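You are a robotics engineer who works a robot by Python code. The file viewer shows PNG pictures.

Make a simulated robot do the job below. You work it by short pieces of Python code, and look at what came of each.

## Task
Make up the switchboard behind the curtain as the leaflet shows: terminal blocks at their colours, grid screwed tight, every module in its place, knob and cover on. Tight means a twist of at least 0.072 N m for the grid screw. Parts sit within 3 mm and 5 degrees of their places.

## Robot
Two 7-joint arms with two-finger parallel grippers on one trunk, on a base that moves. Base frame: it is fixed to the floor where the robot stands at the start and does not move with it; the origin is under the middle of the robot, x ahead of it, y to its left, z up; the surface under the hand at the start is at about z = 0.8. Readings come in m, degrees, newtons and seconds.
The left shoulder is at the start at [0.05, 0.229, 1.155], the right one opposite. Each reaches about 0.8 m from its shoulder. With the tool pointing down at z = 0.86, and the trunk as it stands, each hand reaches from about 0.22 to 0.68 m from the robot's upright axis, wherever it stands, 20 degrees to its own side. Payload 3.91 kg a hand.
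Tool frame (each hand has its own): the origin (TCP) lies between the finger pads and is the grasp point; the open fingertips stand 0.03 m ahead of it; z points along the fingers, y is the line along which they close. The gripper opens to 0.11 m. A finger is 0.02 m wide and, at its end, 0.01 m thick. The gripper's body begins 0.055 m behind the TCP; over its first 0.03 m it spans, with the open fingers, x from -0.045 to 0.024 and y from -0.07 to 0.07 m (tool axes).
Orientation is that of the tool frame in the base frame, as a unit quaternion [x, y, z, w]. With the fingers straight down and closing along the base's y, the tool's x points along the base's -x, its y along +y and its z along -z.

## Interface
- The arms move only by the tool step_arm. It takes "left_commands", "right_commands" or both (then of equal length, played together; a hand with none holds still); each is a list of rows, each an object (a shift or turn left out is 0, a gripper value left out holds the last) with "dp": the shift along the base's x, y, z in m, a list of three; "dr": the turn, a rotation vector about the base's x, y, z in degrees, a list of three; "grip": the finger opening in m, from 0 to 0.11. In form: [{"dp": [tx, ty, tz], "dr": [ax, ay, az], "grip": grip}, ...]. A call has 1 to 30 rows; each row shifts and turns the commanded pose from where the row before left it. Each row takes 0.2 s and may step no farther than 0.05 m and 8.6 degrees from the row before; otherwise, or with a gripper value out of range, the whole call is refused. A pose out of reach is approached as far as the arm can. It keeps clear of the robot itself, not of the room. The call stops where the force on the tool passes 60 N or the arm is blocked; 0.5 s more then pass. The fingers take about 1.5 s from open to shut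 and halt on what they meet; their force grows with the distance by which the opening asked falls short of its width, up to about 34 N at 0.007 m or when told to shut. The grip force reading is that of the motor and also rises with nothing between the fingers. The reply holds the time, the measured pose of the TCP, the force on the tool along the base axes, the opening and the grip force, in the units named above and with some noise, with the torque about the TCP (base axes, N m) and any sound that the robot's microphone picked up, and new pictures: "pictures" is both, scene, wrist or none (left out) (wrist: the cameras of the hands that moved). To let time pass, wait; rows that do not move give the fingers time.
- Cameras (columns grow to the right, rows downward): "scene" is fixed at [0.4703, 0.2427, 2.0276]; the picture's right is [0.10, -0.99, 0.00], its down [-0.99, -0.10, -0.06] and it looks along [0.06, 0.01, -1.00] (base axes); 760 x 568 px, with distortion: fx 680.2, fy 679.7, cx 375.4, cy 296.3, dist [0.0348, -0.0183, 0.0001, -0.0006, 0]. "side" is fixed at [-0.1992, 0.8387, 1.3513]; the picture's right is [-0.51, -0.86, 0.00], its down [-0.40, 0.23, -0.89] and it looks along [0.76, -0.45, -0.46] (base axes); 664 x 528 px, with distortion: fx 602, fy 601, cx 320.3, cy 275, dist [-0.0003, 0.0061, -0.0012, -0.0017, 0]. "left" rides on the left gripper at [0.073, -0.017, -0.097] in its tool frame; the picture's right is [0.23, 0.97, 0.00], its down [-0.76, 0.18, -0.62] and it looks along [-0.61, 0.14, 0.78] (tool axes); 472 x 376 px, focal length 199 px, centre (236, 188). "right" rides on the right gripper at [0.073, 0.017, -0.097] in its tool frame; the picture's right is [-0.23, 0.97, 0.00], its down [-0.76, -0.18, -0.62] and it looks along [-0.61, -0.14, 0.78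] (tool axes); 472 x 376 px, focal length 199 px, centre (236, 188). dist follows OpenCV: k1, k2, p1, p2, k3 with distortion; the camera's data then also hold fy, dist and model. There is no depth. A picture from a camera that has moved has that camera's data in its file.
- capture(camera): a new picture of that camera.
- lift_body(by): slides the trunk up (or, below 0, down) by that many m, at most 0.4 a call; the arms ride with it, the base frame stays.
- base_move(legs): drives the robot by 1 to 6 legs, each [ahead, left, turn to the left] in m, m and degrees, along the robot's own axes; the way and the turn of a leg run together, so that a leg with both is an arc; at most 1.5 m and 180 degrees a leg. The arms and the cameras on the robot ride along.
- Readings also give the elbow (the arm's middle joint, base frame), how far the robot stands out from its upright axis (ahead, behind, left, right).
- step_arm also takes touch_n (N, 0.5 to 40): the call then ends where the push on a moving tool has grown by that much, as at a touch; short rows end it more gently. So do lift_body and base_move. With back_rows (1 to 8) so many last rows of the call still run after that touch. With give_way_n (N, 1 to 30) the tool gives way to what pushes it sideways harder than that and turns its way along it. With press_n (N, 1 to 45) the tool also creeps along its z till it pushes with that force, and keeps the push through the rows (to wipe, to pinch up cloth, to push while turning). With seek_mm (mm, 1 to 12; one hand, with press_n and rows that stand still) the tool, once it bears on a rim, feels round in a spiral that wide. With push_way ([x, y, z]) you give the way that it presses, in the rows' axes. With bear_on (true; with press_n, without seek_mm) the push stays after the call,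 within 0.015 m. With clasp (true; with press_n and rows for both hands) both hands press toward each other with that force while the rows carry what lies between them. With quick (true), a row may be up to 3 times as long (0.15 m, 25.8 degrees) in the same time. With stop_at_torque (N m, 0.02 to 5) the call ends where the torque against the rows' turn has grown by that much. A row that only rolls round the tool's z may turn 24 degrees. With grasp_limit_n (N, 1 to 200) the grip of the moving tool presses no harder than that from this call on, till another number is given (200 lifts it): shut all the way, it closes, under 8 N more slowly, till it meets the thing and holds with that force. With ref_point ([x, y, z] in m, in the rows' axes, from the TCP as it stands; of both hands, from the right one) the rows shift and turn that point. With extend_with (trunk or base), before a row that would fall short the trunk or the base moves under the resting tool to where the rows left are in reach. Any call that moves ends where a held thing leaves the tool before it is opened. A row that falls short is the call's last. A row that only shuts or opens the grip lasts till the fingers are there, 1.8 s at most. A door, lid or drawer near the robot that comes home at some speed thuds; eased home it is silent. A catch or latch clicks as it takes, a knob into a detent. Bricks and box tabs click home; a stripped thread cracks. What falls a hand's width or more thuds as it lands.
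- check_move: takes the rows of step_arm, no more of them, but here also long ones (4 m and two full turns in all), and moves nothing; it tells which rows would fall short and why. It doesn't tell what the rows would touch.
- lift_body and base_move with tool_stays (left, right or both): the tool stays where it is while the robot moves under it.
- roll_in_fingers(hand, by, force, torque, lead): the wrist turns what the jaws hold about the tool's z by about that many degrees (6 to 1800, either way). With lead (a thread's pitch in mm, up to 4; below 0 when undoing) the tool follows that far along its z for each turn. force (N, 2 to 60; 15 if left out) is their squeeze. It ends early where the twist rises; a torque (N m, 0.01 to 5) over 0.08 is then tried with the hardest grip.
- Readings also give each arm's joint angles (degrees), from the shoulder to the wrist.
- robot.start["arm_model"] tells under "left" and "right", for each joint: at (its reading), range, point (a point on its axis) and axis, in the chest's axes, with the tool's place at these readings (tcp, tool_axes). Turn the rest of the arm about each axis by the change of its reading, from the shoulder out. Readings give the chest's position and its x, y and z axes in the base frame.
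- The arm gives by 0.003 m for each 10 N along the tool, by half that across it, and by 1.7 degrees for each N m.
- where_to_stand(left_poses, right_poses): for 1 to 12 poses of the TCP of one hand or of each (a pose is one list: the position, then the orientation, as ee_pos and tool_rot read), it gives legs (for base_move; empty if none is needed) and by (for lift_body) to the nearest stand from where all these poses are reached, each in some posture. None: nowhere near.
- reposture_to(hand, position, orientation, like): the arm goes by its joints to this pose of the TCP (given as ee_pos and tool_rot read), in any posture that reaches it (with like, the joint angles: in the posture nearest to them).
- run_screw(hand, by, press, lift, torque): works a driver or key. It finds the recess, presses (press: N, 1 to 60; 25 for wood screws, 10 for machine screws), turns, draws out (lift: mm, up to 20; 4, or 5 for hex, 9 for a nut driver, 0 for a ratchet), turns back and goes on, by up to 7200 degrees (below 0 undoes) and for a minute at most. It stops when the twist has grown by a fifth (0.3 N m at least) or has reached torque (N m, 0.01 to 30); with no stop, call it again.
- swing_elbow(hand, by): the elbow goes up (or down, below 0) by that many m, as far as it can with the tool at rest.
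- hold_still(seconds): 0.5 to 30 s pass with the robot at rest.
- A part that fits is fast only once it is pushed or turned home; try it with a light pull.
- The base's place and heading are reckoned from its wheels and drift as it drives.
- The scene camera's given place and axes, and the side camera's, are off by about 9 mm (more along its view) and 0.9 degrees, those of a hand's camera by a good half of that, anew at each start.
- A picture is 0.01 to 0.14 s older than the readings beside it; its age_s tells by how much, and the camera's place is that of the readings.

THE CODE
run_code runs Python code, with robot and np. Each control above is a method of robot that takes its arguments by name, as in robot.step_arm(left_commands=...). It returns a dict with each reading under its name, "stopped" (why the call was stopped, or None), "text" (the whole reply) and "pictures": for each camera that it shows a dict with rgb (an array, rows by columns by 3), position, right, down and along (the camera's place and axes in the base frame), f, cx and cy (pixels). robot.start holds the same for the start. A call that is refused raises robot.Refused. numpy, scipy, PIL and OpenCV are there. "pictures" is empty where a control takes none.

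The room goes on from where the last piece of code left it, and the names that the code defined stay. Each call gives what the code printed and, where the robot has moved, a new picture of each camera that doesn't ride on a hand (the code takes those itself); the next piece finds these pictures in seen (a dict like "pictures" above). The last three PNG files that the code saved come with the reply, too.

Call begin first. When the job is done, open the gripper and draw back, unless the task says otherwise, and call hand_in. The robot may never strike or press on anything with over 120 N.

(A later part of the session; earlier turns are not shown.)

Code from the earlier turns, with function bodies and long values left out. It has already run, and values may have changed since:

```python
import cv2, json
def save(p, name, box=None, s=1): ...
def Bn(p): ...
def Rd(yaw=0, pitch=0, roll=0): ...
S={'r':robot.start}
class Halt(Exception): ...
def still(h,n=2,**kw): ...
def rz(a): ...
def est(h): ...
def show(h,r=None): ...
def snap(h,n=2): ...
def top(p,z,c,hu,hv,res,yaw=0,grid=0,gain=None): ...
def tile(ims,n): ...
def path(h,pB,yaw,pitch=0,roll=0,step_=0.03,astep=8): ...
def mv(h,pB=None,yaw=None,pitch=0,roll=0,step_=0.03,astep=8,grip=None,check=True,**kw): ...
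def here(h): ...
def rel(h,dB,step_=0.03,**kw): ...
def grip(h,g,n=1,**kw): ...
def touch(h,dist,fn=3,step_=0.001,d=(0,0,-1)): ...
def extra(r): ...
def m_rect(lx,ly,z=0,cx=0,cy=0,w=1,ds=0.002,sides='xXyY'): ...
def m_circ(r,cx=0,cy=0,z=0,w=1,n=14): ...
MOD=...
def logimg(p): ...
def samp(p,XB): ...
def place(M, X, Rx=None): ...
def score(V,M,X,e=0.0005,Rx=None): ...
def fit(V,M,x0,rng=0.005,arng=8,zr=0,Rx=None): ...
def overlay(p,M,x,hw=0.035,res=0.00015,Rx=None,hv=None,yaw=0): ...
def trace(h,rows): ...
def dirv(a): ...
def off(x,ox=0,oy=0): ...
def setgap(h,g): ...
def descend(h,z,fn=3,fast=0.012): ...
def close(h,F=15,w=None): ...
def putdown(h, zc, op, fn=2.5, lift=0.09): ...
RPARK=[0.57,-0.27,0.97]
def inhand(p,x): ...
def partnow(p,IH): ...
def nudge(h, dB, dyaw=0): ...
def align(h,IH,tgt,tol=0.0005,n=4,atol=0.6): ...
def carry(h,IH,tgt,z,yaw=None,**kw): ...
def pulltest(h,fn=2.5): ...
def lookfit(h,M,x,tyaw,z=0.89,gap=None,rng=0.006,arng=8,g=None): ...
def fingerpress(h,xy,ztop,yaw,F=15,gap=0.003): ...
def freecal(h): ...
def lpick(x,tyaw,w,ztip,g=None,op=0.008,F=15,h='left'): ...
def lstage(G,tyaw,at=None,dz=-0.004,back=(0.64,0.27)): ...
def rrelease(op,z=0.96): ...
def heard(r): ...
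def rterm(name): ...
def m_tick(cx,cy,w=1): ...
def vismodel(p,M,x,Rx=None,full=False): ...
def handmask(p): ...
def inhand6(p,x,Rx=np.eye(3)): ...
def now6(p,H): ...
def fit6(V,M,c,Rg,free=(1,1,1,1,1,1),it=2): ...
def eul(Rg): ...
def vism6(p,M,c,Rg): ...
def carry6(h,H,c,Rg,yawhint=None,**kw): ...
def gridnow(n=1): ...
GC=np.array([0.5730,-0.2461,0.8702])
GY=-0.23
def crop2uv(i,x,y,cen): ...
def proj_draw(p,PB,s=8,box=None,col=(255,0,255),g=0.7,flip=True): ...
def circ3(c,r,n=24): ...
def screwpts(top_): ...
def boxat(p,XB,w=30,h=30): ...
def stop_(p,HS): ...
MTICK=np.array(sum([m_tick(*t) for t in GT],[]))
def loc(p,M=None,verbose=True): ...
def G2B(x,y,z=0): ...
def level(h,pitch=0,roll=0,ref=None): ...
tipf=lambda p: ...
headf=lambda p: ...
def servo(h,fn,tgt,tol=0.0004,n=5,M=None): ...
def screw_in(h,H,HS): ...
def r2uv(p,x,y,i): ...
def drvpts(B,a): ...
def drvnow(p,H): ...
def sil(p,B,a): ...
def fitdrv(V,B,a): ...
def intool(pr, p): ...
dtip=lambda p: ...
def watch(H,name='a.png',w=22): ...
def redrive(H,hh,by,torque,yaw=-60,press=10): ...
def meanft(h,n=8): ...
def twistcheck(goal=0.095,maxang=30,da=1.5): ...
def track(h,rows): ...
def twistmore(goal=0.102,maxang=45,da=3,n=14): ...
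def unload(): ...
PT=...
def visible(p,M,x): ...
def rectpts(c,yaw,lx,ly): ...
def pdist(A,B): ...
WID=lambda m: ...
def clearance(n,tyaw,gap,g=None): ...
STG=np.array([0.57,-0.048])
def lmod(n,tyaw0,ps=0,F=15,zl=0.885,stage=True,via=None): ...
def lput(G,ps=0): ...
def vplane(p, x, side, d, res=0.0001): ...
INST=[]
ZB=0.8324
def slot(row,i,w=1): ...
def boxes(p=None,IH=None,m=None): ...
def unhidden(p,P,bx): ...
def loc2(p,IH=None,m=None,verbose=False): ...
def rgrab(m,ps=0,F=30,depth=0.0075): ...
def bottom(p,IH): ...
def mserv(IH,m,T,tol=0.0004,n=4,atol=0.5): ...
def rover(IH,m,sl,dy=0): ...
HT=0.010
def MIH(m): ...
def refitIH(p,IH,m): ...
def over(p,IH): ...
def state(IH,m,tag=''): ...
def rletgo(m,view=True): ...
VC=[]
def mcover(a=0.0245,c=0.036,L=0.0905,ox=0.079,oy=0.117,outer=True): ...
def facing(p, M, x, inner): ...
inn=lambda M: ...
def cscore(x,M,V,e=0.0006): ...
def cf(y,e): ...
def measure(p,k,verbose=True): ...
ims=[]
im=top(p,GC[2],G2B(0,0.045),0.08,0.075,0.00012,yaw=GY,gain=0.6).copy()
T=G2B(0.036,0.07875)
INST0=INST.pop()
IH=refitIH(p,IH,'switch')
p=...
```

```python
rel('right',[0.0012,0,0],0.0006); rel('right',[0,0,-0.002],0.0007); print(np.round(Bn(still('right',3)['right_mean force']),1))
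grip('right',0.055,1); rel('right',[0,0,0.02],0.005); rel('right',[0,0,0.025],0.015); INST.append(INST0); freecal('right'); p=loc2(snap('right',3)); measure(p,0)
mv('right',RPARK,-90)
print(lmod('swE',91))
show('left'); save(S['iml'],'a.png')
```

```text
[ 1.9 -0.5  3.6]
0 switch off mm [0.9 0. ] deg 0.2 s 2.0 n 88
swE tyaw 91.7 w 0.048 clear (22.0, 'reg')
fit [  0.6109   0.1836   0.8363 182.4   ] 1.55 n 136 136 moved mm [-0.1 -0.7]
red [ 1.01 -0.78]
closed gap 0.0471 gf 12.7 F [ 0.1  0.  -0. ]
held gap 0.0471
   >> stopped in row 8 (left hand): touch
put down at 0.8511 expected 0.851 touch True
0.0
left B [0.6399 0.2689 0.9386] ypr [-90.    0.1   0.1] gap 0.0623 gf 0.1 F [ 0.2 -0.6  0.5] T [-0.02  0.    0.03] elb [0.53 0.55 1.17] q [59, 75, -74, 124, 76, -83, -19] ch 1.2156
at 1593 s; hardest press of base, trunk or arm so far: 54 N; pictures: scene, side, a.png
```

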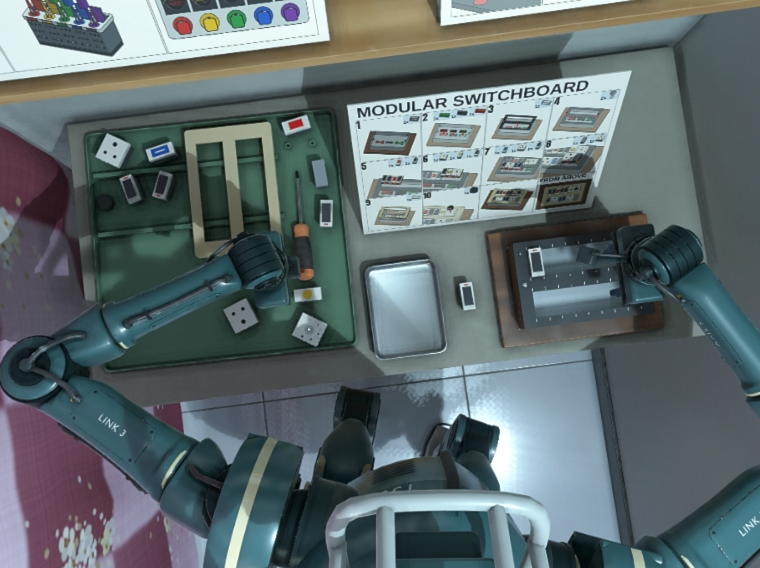

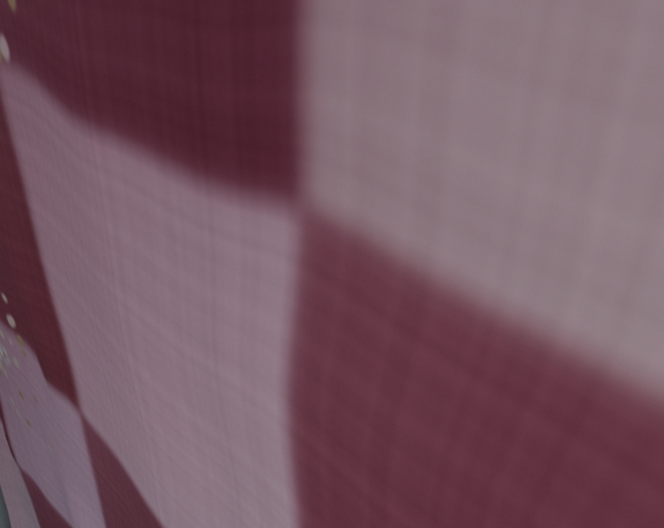

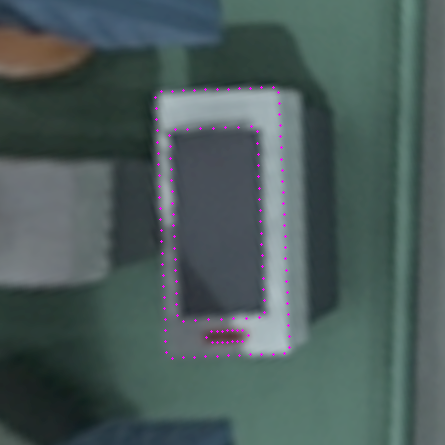

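```python
def flat(m): M=MOD[m]; return M[M[:,2]<0.0012]
def rgrab(m,ps=0,F=30,depth=0.0075):
    M=flat(m); ty=ps-90; ty=ty+360*np.round((-140-ty)/360)
    mv('right',[*STG,0.94],ty,grip=0.058,step_=0.025); mv('right',[*STG,0.885],ty,step_=0.02); setgap('right',0.058); still('right')
    p=snap('right',2); x0=np.r_[STG,ZB,ps]; xr,s=fit(p,vismodel(p,MOD[m],x0),x0,0.004,6); xr,s=fit(p,vismodel(p,M,xr),xr,0.001,2); print('staged',np.round(xr,4),round(s,2)); S['imr']=overlay(p,MOD[m],xr,0.04,0.00018)
    if s<1.15: save(S['imr'],'a.png'); raise Halt('poor fit')
    if m=='switch':
        d=[samp(p,np.r_[off(xr,sg*0.0198),xr[2]][None])[0] for sg in (1,-1)]; rd=[a[0]-(a[1]+a[2])/2 for a in d]
        if rd[0]<rd[1]+0.5: save(S['imr'],'a.png'); raise Halt('mark')
    ty+=xr[3]-ps; g=xr[:2]+0.0008*dirv(ty); mv('right',[*g,0.874],ty,step_=0.01)
    descend('right',ZB-depth+0.03); close('right',F,0.048)
    p=snap('right',3); a=inhand(p,xr)[0]; a[1]=0; IH=refitIH(p,(a,90.1),m)
    rel('right',[0,0,0.02],0.005); rel('right',[0,0,0.96-here('right')[2]],0.02)
    S['IH']=IH; S['m']=m; S['ps']=ps; return IH
def rover(IH,m,sl,dy=0,dx=0):
    T=G2B(sl[0]+dx,sl[1]+dy); S['T']=T; S['sl']=sl
    carry('right',IH,[T[0],T[1],GY],0.96,yaw=-90,step_=0.025); zt=GC[2]+HT+IH[0][2]
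    rel('right',[0,0,zt+0.047-here('right')[2]],0.01); rel('right',[0,0,-0.010],0.004,touch_n=3); still('right')
    a=IH[0][0]; IH=refitIH(snap('right',3),IH,m); IH[0][0]=(IH[0][0]+a)/2; S['IH']=IH
    return mserv(IH,m,T,tol=0.00045,n=3)
def rdown(to,fb=0.6,dz=0.0015,Fmax=22,verbose=True):
    IH=S['IH']; m=S['m']; hs=[]; e=np.zeros(2); F=np.zeros(3)
    for i in range(30):
        c=np.clip(e*fb,-0.0005,0.0005)*((np.abs(F[:2])<3)|(F[:2]*e>0))
        r=rel('right',[c[0],c[1],-dz],0.0006); hs+=heard(r); r=still('right',2); hs+=heard(r); F=Bn(r['right_mean force'])
        p=loc2(snap('right',1),IH,m); e=S['T'][:2]-partnow(p,IH)[:2]; o=over(p,IH)
        if verbose: print('  F',np.round(F,1),'over',round(o,1),'err',np.round(e*1e3,2),hs)
        if hs or o<to or F[2]>Fmax or (o>9 and F[2]>9): break
    S['p']=p; return hs,o,F
IH=rgrab('switch'); p=rover(IH,'switch',slot(1,2),-0.0003); IH=S['IH']
st=touch('right',0.019,2.5,0.001); p=state(IH,'switch','lowered')
if not st: print(rdown(7.5,dz=0.0012))
p=S['p'] if not st else p
save(proj_draw(p,np.vstack([place(MOD['switch'],partnow(p,IH))[0],place(MTICK,np.r_[GC,GY])[0]]),5,(110,40,370,230)),'b.png')
```

```text
staged [ 0.5712 -0.0475  0.8324 -0.2   ] 1.52
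closed gap 0.0469 gf 30.1 F [0.  0.  0.3]
 in hand [ 0.69  0.   23.86] s 1.32
 in hand [ 0.59  0.   23.86] s 1.61
 servo err mm [-1.18  1.5 ] deg 0.01 top over seat 38.4 tilt [-0.03  0.01]
 servo err mm [ 0.39 -0.71] deg -0.06 top over seat 38.5 tilt [-0.05 -0.01]
 servo err mm [0.5  0.45] deg -0.01 top over seat 38.7 tilt [-0.06 -0.01]
 servo err mm [-0.39  0.69] deg -0.05 top over seat 38.9 tilt [-0.04  0.05]
lowered err mm [0.67 0.59] over seat 19.2 F [ 0.4 -0.  -0.1] heard []
  F [ 0.2 -0.  -0.2] over 18.1 err [0.58 0.33] []
  F [-0.4  0.  -0.2] over 16.7 err [ 0.04 -0.27] []
  F [-0.1  2.3 -0.2] over 15.3 err [-0.37  0.32] []
  F [0.  0.  2.2] over 14.9 err [-0.04  0.02] []
  F [-0.  -0.3  3.2] over 14.0 err [0.03 0.08] []
  F [0.2 1.  3.6] over 13.7 err [0.   0.15] []
  F [-0.2  0.4  2.8] over 11.2 err [0.09 0.04] []
  F [-0.2 -0.1  2.8] over 10.5 err [0.06 0.03] []
  F [ 0.1 -0.5  2.5] over 9.0 err [ 0.14 -0.07] []
  F [ 0.3 -0.1  3.2] over 8.4 err [ 0.12 -0.03] []
  F [-0.3 -0.3  3.9] over 8.0 err [0.16 0.01] []
  F [-0.7 -0.5  5.3] over 7.5 err [0.11 0.03] []
([], np.float64(7.488524996808641), array([-0.6755, -0.5204,  5.34  ]))
at 1632 s; hardest press of base, trunk or arm so far: 54 N; pictures: scene, side, b.png
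```

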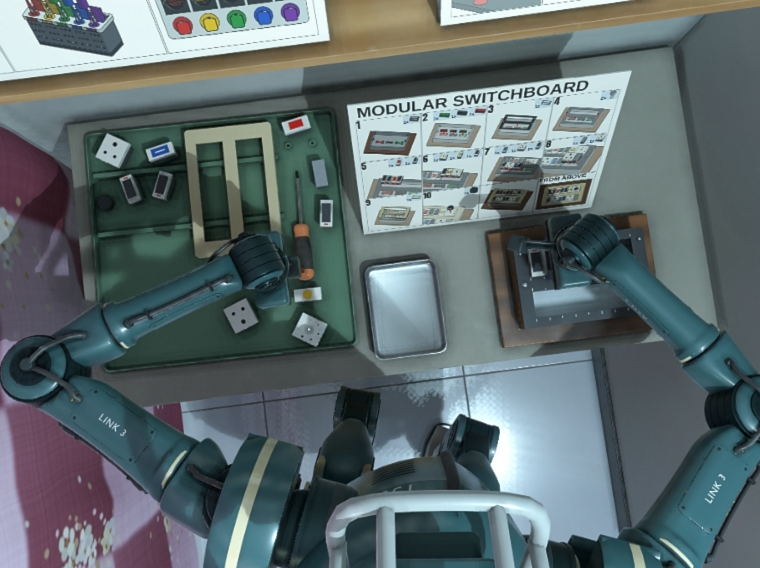

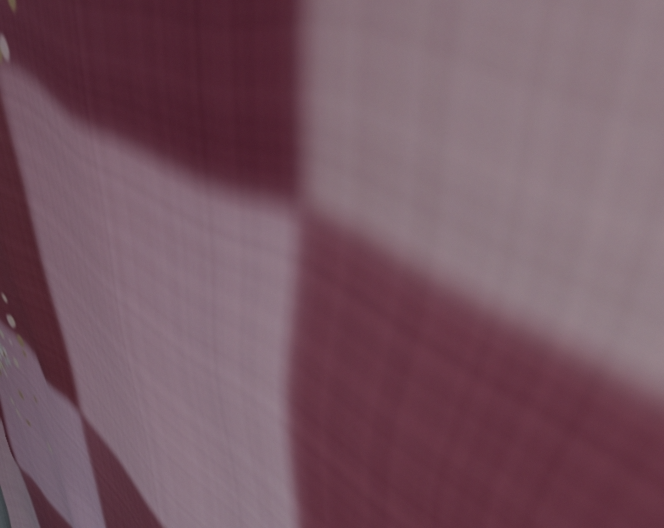

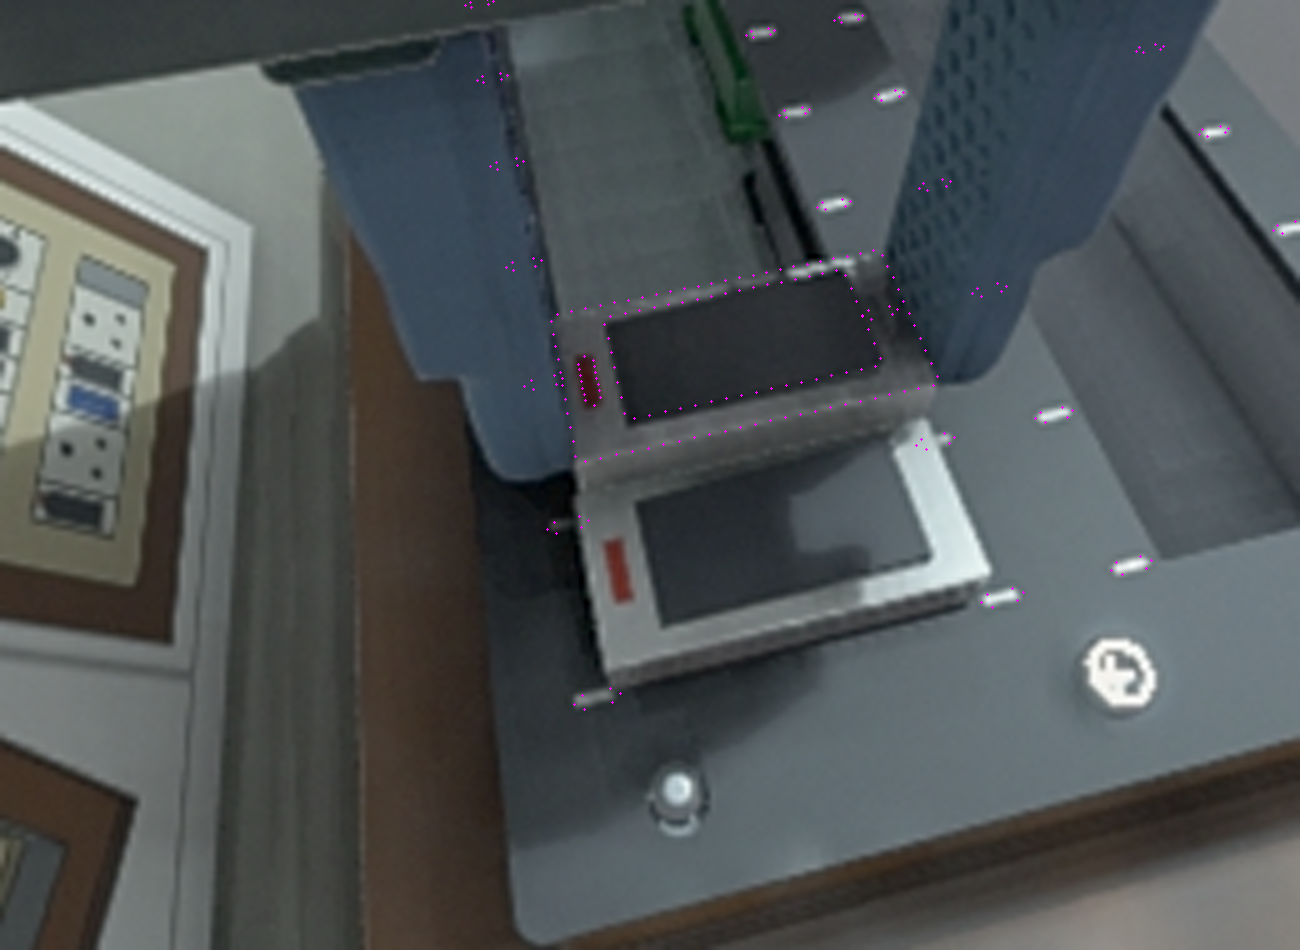

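```python
print(rdown(-0.5,dz=0.0012))
p=rletgo('switch'); measure(p,0); measure(p,1); save(S['imi'],'a.png',s=2)
```

```text
F [ 0.7 -0.6  6.8] over 7.0 err [ 0.35 -0.01] []
  F [-1.2 -0.6  9. ] over 6.2 err [ 0.05 -0.03] []
  F [-1.8 -0.5 11.1] over 5.6 err [-0.12  0.01] []
  F [-1.2 -0.6  8.6] over 3.8 err [-0.52 -0.02] []
  F [-0.2 -0.9  8.6] over 3.1 err [-0.43 -0.03] []
  F [ 0.3 -0.4  9.2] over 1.5 err [-0.45  0.03] []
   >> heard: snap
  F [ 0.3 -1.1  8.6] over 1.0 err [-0.48  0.  ] ['snap']
(['snap'], np.float64(0.9749625285980865), array([ 0.2964, -1.0649,  8.61  ]))
home F [-0.5 -0.6 12.2] over -0.0
installed off mm [0.8 0.4] deg 0.1 s 1.74
0 switch off mm [1.  0.2] deg 0.0 s 2.03 n 88
1 switch off mm [ 0.9 -0.4] deg 0.1 s 1.73 n 88
at 1647 s; hardest press of base, trunk or arm so far: 54 N; pictures: scene, side, a.png
```

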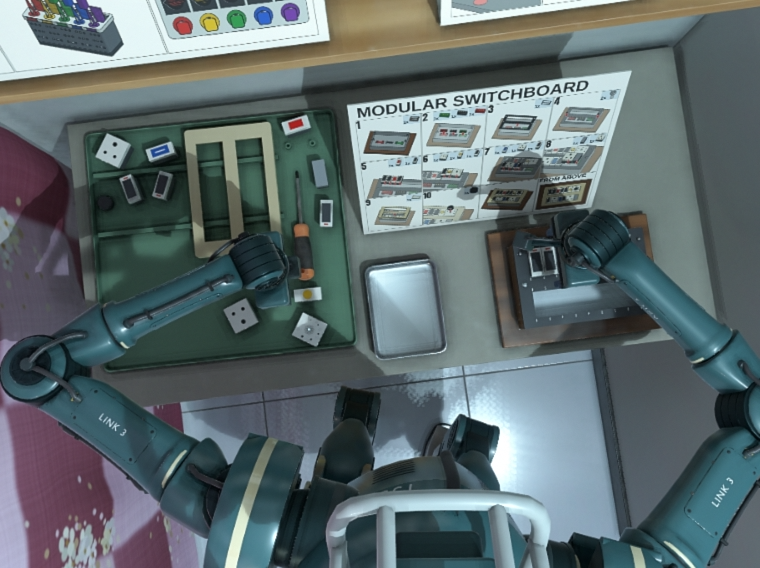

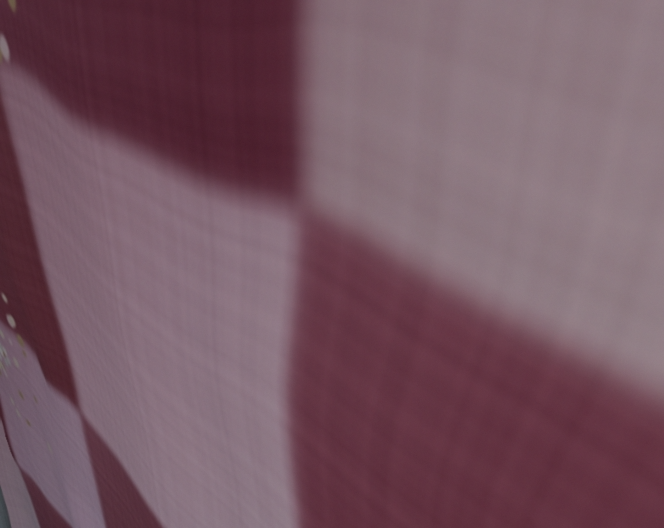

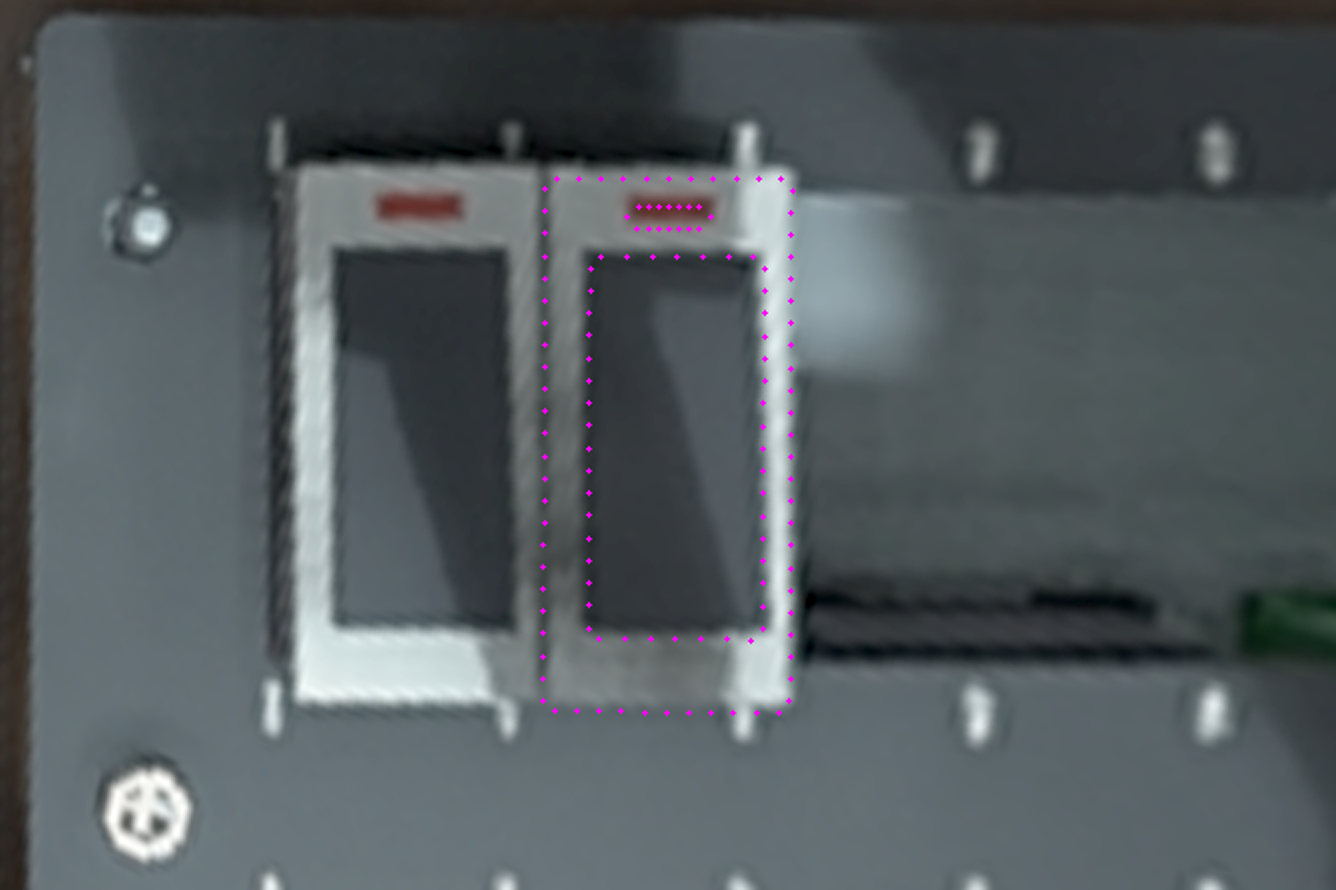

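```python
T=G2B(0.036,0.05625); S['T']=T
mv('right',[T[0]+0.0007,T[1]-0.0003,0.945],GY-90.1,grip=0.056); setgap('right',0.056); descend('right',0.9035); still('right')
INST0=INST.pop(); close('right',30,0.048); IH=(np.array([0,0,0.022]),90.1); p=loc2(snap('right',3),IH,'switch'); IH=(np.array([Bn(p['tcp'])[1]*-1+T[1]-0.0003,0,Bn(p['tcp'])[2]-GC[2]-HT]),90.1); p=state(IH,'switch','gripped')
for i in range(9):
    r=rel('right',[-0.0005,0,0],0.0005); r=still('right',3); F=Bn(r['right_mean force']); p0=snap('right',2); p=loc2(p0,IH,'switch'); e=(T[:2]-partnow(p,IH)[:2])*1e3
    print(i,'F',np.round(F,1),'err',np.round(e,2),'over',round(over(p,IH),1),'box',np.round(Bn(p0['tcp']-p['tcp'])*1e3,1),heard(r))
    if abs(F[0])>8.5 or e[0]>-0.1: break
rel('right',[F[0]/3400,0,0],0.0006); print(np.round(Bn(still('right',3)['right_mean force']),1))
grip('right',0.055,1); rel('right',[0,0,0.02],0.005); rel('right',[0,0,0.025],0.015); INST.append(INST0); freecal('right'); p=loc2(snap('right',3),verbose=True); measure(p,0); measure(p,1)
```

```text
closed gap 0.047 gf 28.5 F [ 1.7 -0.  -0.2]
gripped err mm [-0.47  0.33] over seat -0.0 F [ 2.7 -0.5 -0.1] heard []
0 F [ 2.7 -0.3 -0.3] err [-0.45  0.31] over 0.0 box [-0.2  1.3  0.3] []
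1 F [ 5.1 -0.5 -0. ] err [-0.42  0.36] over -0.0 box [-0.4  1.2  0.4] []
2 F [ 4.9 -0.6 -0.4] err [-0.42  0.33] over 0.0 box [-0.4  1.1  0.4] []
3 F [ 5.1 -0.4  0.2] err [-0.42  0.33] over 0.0 box [-0.4  1.1  0.4] []
4 F [ 4.8 -0.6  0. ] err [-0.26  0.13] over 0.3 box [-0.6  0.8 -0.2] []
5 F [ 4.5 -0.9 -0.1] err [-0.27  0.13] over 0.2 box [-0.6  0.8 -0.2] []
6 F [5.2 1.3 0.2] err [-0.23  0.07] over 0.3 box [-1.3  0.6 -0.3] []
7 F [5.1 1.4 0. ] err [-0.19  0.11] over 0.3 box [-1.2  0.7 -0.3] []
8 F [ 5.7  1.1 -0.1] err [-0.2   0.02] over 0.3 box [-2.7  0.8  0.1] []
[2.9 0.  0.1]
  loc mm [ 1.69 -0.92 -0.19] n 128 s 1.93
0 switch off mm [0.6 0.4] deg 0.3 s 2.17 n 88
1 switch off mm [ 0.3 -0.3] deg -0.1 s 1.88 n 88
at 1668 s; hardest press of base, trunk or arm so far: 54 N; pictures: scene, side
```

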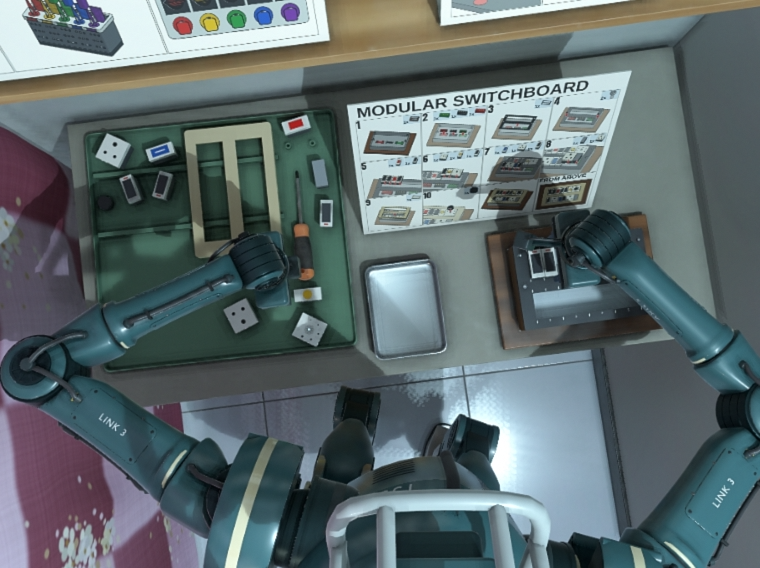

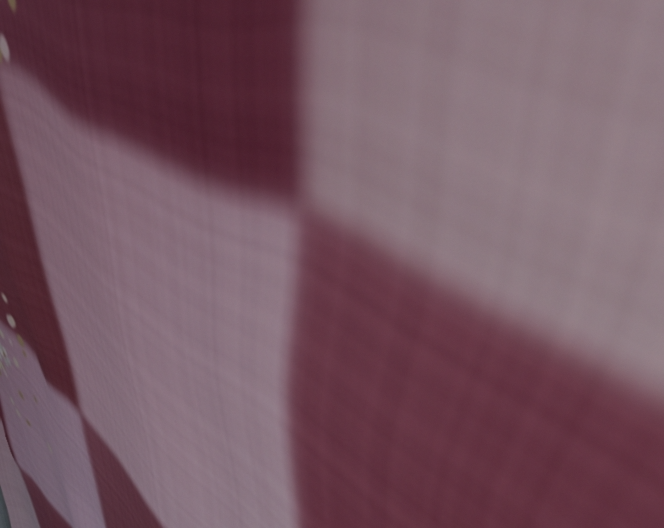

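```python
def regrid(views=(([0.573,-0.17,0.96],-90),([0.573,-0.22,0.96],-90),([0.573,-0.27,0.96],-90)),gap=0.11):
    global GC,GY
    V=[];xs=[]
    for pB,yw in views:
        mv('right',pB,yw,grip=gap); setgap('right',gap); still('right'); p=snap('right',3); V.append(p)
        x0=np.r_[GC,GY]; M=MTICK[unhidden(p,place(MTICK,x0)[0],boxes())]; Mv=vismodel(p,M,x0); x,s=fit(p,Mv,x0,0.004,2); 
        c,Rg,s=fit6(p,Mv,x[:3],rz(x[3]),(1,1,1,0,0,1)); yw=np.degrees(np.arctan2(Rg[1,0],Rg[0,0])); xs.append(np.r_[c,yw]); print(np.round(xs[-1],4),len(Mv),round(s,2))
    x=np.mean(xs,0); GC=np.r_[x[:2],0.8702]; GY=x[3]; print('grid',GC,GY); return V
V=regrid()
for p in V[:2]:
    q=loc2(p,verbose=True); measure(q,0); measure(q,1)
save(overlay(loc2(V[1]),MTICK,np.r_[GC,GY],0.085,0.00016,hv=0.125,yaw=GY),'a.png')
```

```text
[ 0.5713 -0.2454  0.8698 -0.0372] 153 1.72
[ 0.571  -0.2456  0.8699 -0.121 ] 200 1.91
[ 0.571  -0.2449  0.8703 -0.0866] 170 2.22
grid [ 0.5711 -0.2453  0.8702] -0.08160675926939727
  loc mm [-0.15  0.02  0.29] n 153 s 1.72
0 switch off mm [0.8 0.5] deg 0.0 s 1.95 n 88
1 switch off mm [ 0.5 -0.3] deg -0.1 s 2.0 n 88
  loc mm [0.03 0.28 0.22] n 200 s 1.9
0 switch off mm [0.8 0.2] deg 0.1 s 2.29 n 88
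1 switch off mm [ 0.5 -0.3] deg -0.1 s 1.71 n 88
at 1672 s; hardest press of base, trunk or arm so far: 54 N; pictures: scene, side, a.png
```

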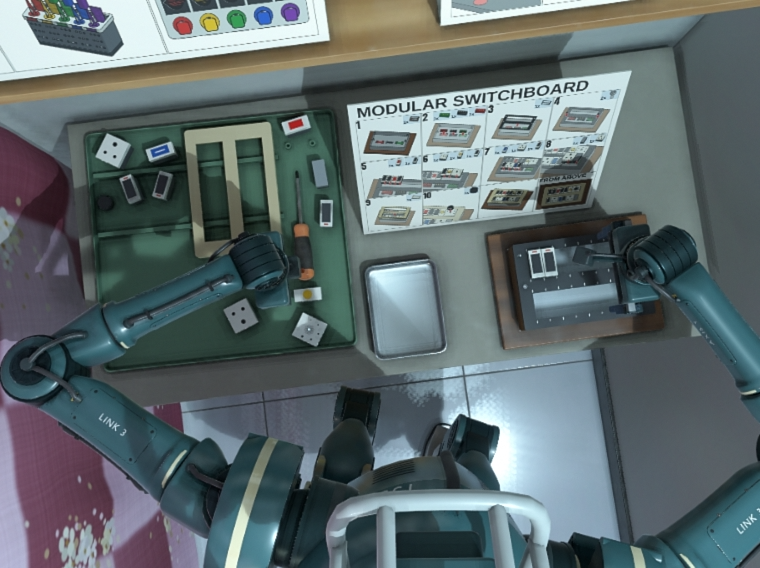

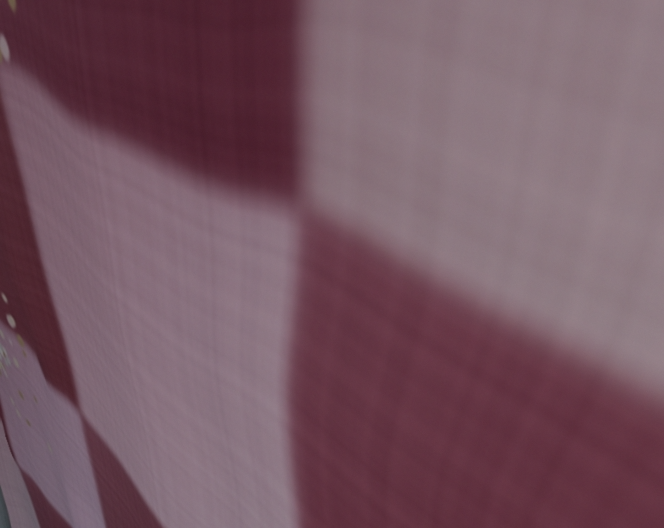

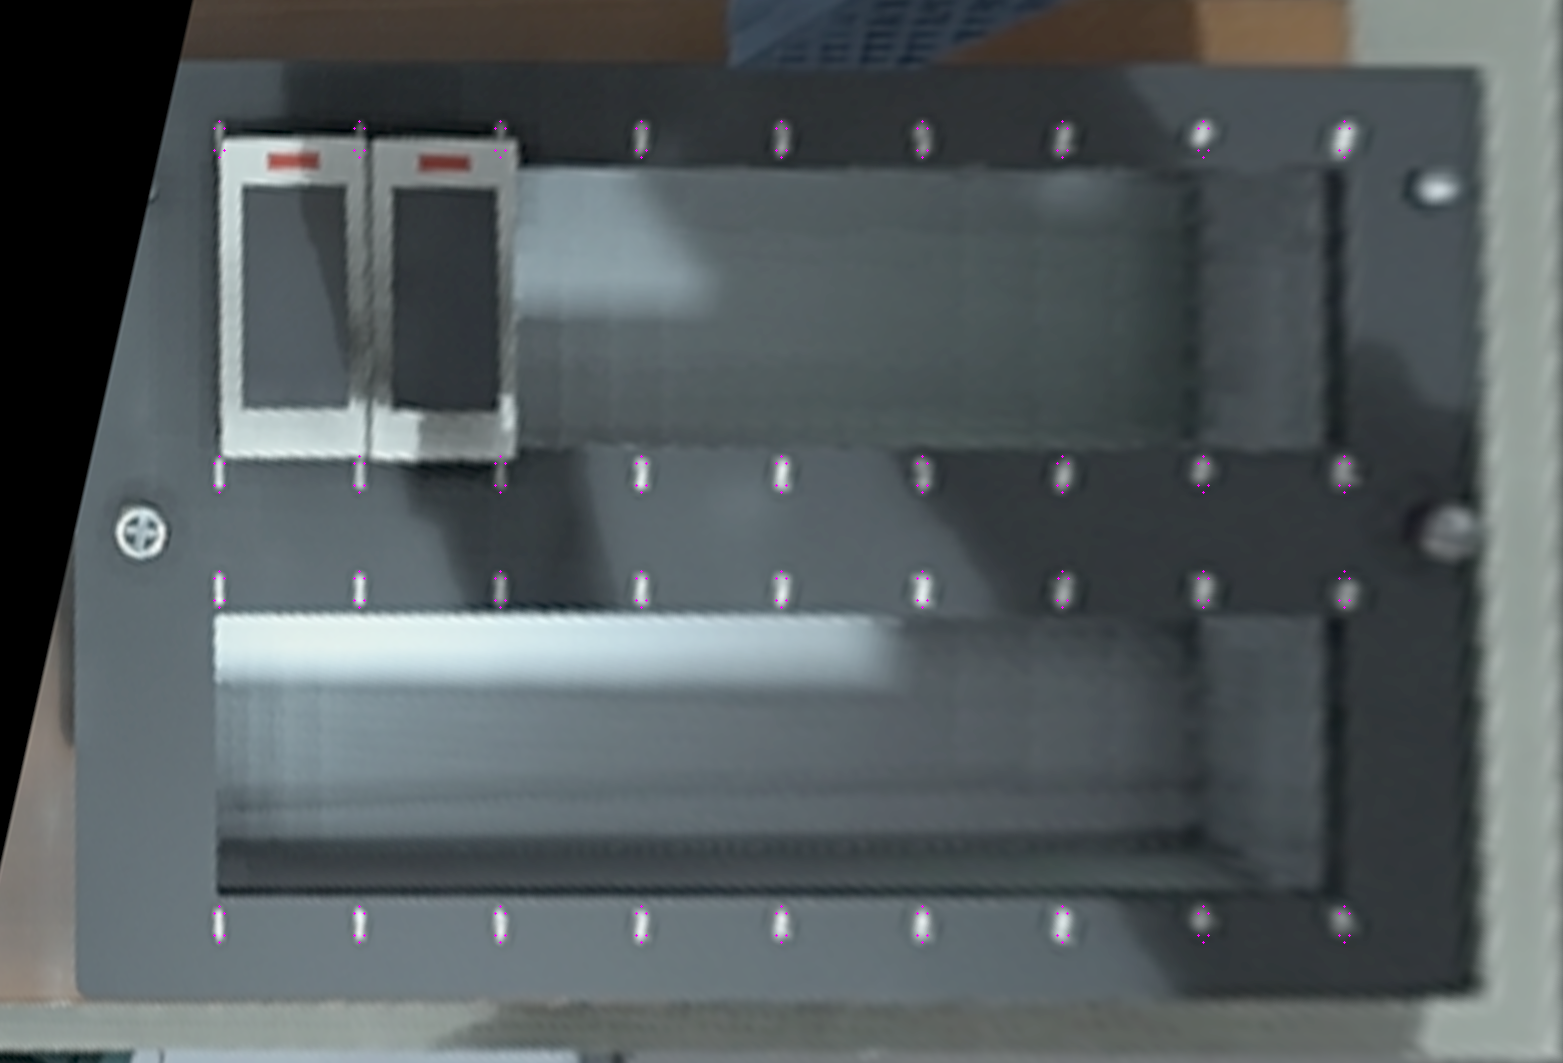

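```python
def repress(k,Fz=12):
    m,r_,y=INST[k]; T=G2B(0.036*r_,y); S['T']=T
    mv('right',[T[0]+0.0004,T[1]-0.0005,0.945],GY-90.1,grip=0.056); setgap('right',0.056); descend('right',0.9045); still('right')
    close('right',30,0.048); hs=[]; F=Bn(S['r']['right_mean force'])
    for i in range(10):
        r=rel('right',[np.clip(F[0]/4000,-0.0006,0.0006),np.clip(F[1]/4000,-0.0006,0.0006),-0.0015 if i else 0],0.0008); hs+=heard(r); r=still('right',2); hs+=heard(r); F=Bn(r['right_mean force'])
        if F[2]>Fz: break
    print('repress F',np.round(F,1),'z',round(est('right')[0][2],4),hs)
    rel('right',[0,0,(F[2]-3)/1800],0.001); grip('right',0.055,1); rel('right',[0,0,0.02],0.005); rel('right',[0,0,0.025],0.015); freecal('right')
    p=loc2(snap('right',3),verbose=True); measure(p,k); return hs
repress(1); mv('right',RPARK,-90)
x=PT['red'][1]
for ty in (x[3]-90,x[3]-180,x[3],x[3]-270):
    for z in (0.856,0.93):
        rows=path('left',[*x[:2],z],ty,0,0,0.05,15); print(round(ty),z,robot.check_move(left_commands=rows[:30])['text'][:260])
```

```text
closed gap 0.0469 gf 27.4 F [-1.8  0.   0.1]
repress F [-0.7 -1.  13.3] z 0.9032 []
  loc mm [-0.01 -0.19  0.41] n 123 s 1.9
1 switch off mm [ 0.5 -0.4] deg -0.1 s 1.83 n 88
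9 0.856 left hand would fall short: row 7 (row 7: the arm is stretched; short by 0.007 m and 2.0 degrees; the last pose is in reach with the trunk moved by -0.05 m; with extend_with the robot looks for a place from which the rows are in reach)
9 0.93 every row is in reach
-81 0.856 left hand would fall short: row 6 (row 6: the arm is stretched; short by 0.005 m and 0.0 degrees; the last pose is in reach with the trunk moved by -0.05 m; with extend_with the robot looks for a place from which the rows are in reach)
-81 0.93 every row is in reach
99 0.856 left hand would fall short: row 13 (row 13: joint 4 at its end (1 is at the shoulder); short by 0.007 m and 4.0 degrees; the last pose is in reach with the trunk moved by -0.05 m; with extend_with the robot looks for a place from which the rows are in reach)
99 0.93 every row is in reach
-171 0.856 left hand would fall short: row 6 (row 6: the arm is stretched; short by 0.007 m and 2.0 degrees; the last pose is in reach with the trunk moved by -0.05 m; with extend_with the robot looks for a place from which the rows are in reach)
-171 0.93 every row is in reach
at 1691 s; hardest press of base, trunk or arm so far: 54 N; pictures: scene, side
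```

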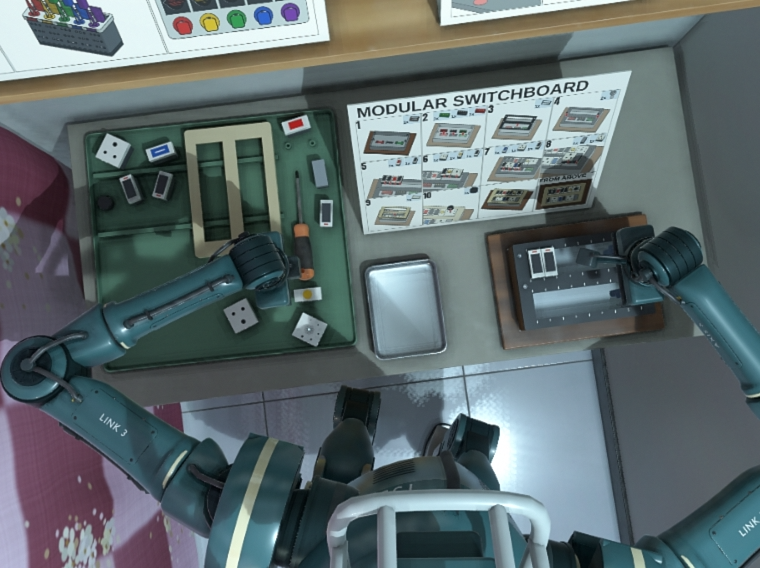

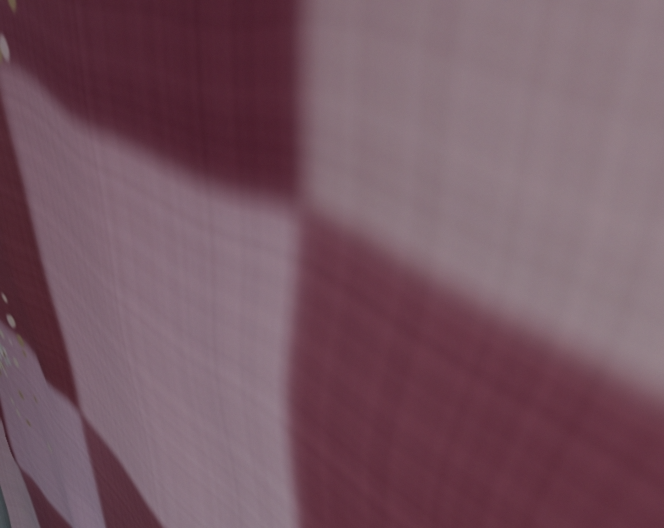

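```python
ims=[top(p,0.80,[0.95,0.38],0.06,0.22,0.0004,grid=0.01,gain=0.6) for p in (VC[1],VC[3],VC[4],VC[5])]
save(tile(ims,1),'a.png')
```

```text
at 1691 s; hardest press of base, trunk or arm so far: 54 N; pictures: a.png
```

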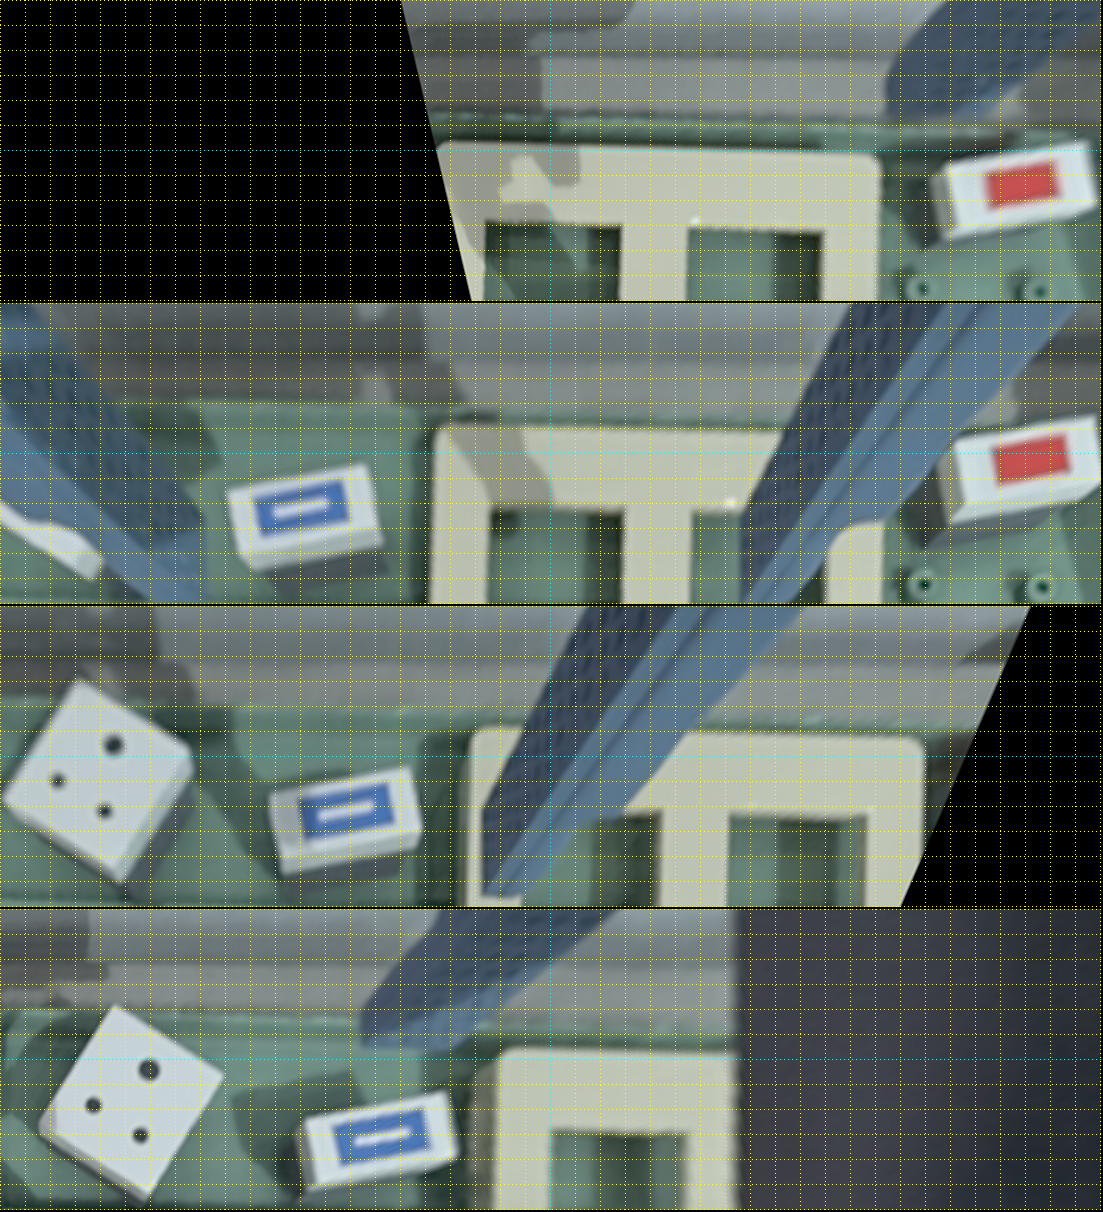

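```python
def ztool(ty,pit): return Bn(Rd(ty,pit)[:,2])
def lhover(n,tyaw0,pit=0,op=0.010,via=()):
    m,x=PT[n]; M=MOD[m]; x=np.array(x,float); x[2]=0.8363
    k=np.round((tyaw0-x[3])/90); ty=x[3]+90*k; w=0.048 if k%2 else WID(m)
    print(n,'tyaw',round(ty,1),'w',w,'clear',clearance(n,ty,w+op))
    for pB,yw,pp in via: mv('left',pB,yw,pp,step_=0.025,grip=w+op)
    tcp=np.r_[x[:2],0.8318]-0.024*ztool(ty,pit)
    mv('left',[*tcp[:2],0.93],ty,pit,step_=0.025,grip=w+op); mv('left',[*tcp[:2],0.885],ty,pit,step_=0.02); setgap('left',w+op); still('left')
    p=snap('left'); Mv=vismodel(p,M,x); x2,s=fit(p,Mv,x,0.004,6); x2,s=fit(p,vismodel(p,flat(m),x2),x2,0.001,2); print('fit',np.round(x2,4),round(s,2),'n',len(Mv),len(M),'moved mm',np.round((x2-x)[:2]*1e3,1))
    S['iml']=overlay(p,M,x2,0.04,0.00018); S['pl']=p
    if s<1.15 or np.linalg.norm((x2-x)[:2])>0.0045: save(S['iml'],'a.png'); raise Halt('poor fit')
    PT[n][1]=x2; S['G']=dict(n=n,m=m,ty=x2[3]+90*k,dy=-90*k,pit=pit,w=w,x=x2); return S['G']
def lgrab(F=15,lift=0.93):
    G=S['G']; tcp=np.r_[G['x'][:2],0.8318]-0.024*ztool(G['ty'],G['pit'])
    c=robot.check_move(left_commands=path('left',tcp,G['ty'],G['pit'],0,0.02))['text']
    if 'every row' not in c: raise Halt(c)
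    mv('left',[*tcp[:2],here('left')[2]],G['ty'],G['pit'],step_=0.01); descend('left',tcp[2]); close('left',F,G['w']); G['z']=Bn(est('left')[0])[2]
    rel('left',[0,0,0.02],0.005); rel('left',[0,0,lift-here('left')[2]],0.02); print('held gap',S['r']['left_finger_gap']); del PT[G['n']]
def lset(ps=0,via=(),near=-60):
    G=S['G']; ty=ps-G['dy']; ty=ty+360*np.round((near-ty)/360); pit=G['pit']
    for pB,yw in via: mv('left',pB,yw,pit,step_=0.025)
    tcp=np.r_[STG,0.8278]-0.024*ztool(ty,pit); print('stage yaw',ty)
    mv('left',[*tcp[:2],0.92],ty,pit,step_=0.025); putdown('left',G['z']-0.004,G['w']+0.012)
    mv('left',[0.64,0.27,0.94],np.clip(ty,-100,20),0)
G=lhover('red',9,15,0.009,via=[([0.78,0.27,0.95],0,10)]); show('left')
save(S['iml'],'a.png'); save(proj_draw(S['pl'],None,3,(0,0,472,376)),'b.png')
```

```text
red tyaw 9.4 w 0.048 clear (5.2, 'cover')
fit [  0.9206   0.2164   0.8363 100.3   ] 1.55 n 110 110 moved mm [-0.4 -0.1]
left B [0.9157 0.2161 0.8857] ypr [ 9.4 14.9 -0. ] gap 0.0566 gf 0.0 F [ 0.4  0.3 -0.5] T [0.   0.   0.01] elb [0.62 0.37 1.12] q [67, 37, -73, 54, 62, -72, 50] ch 1.2152
at 1697 s; hardest press of base, trunk or arm so far: 54 N; pictures: scene, side, a.png, b.png
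```

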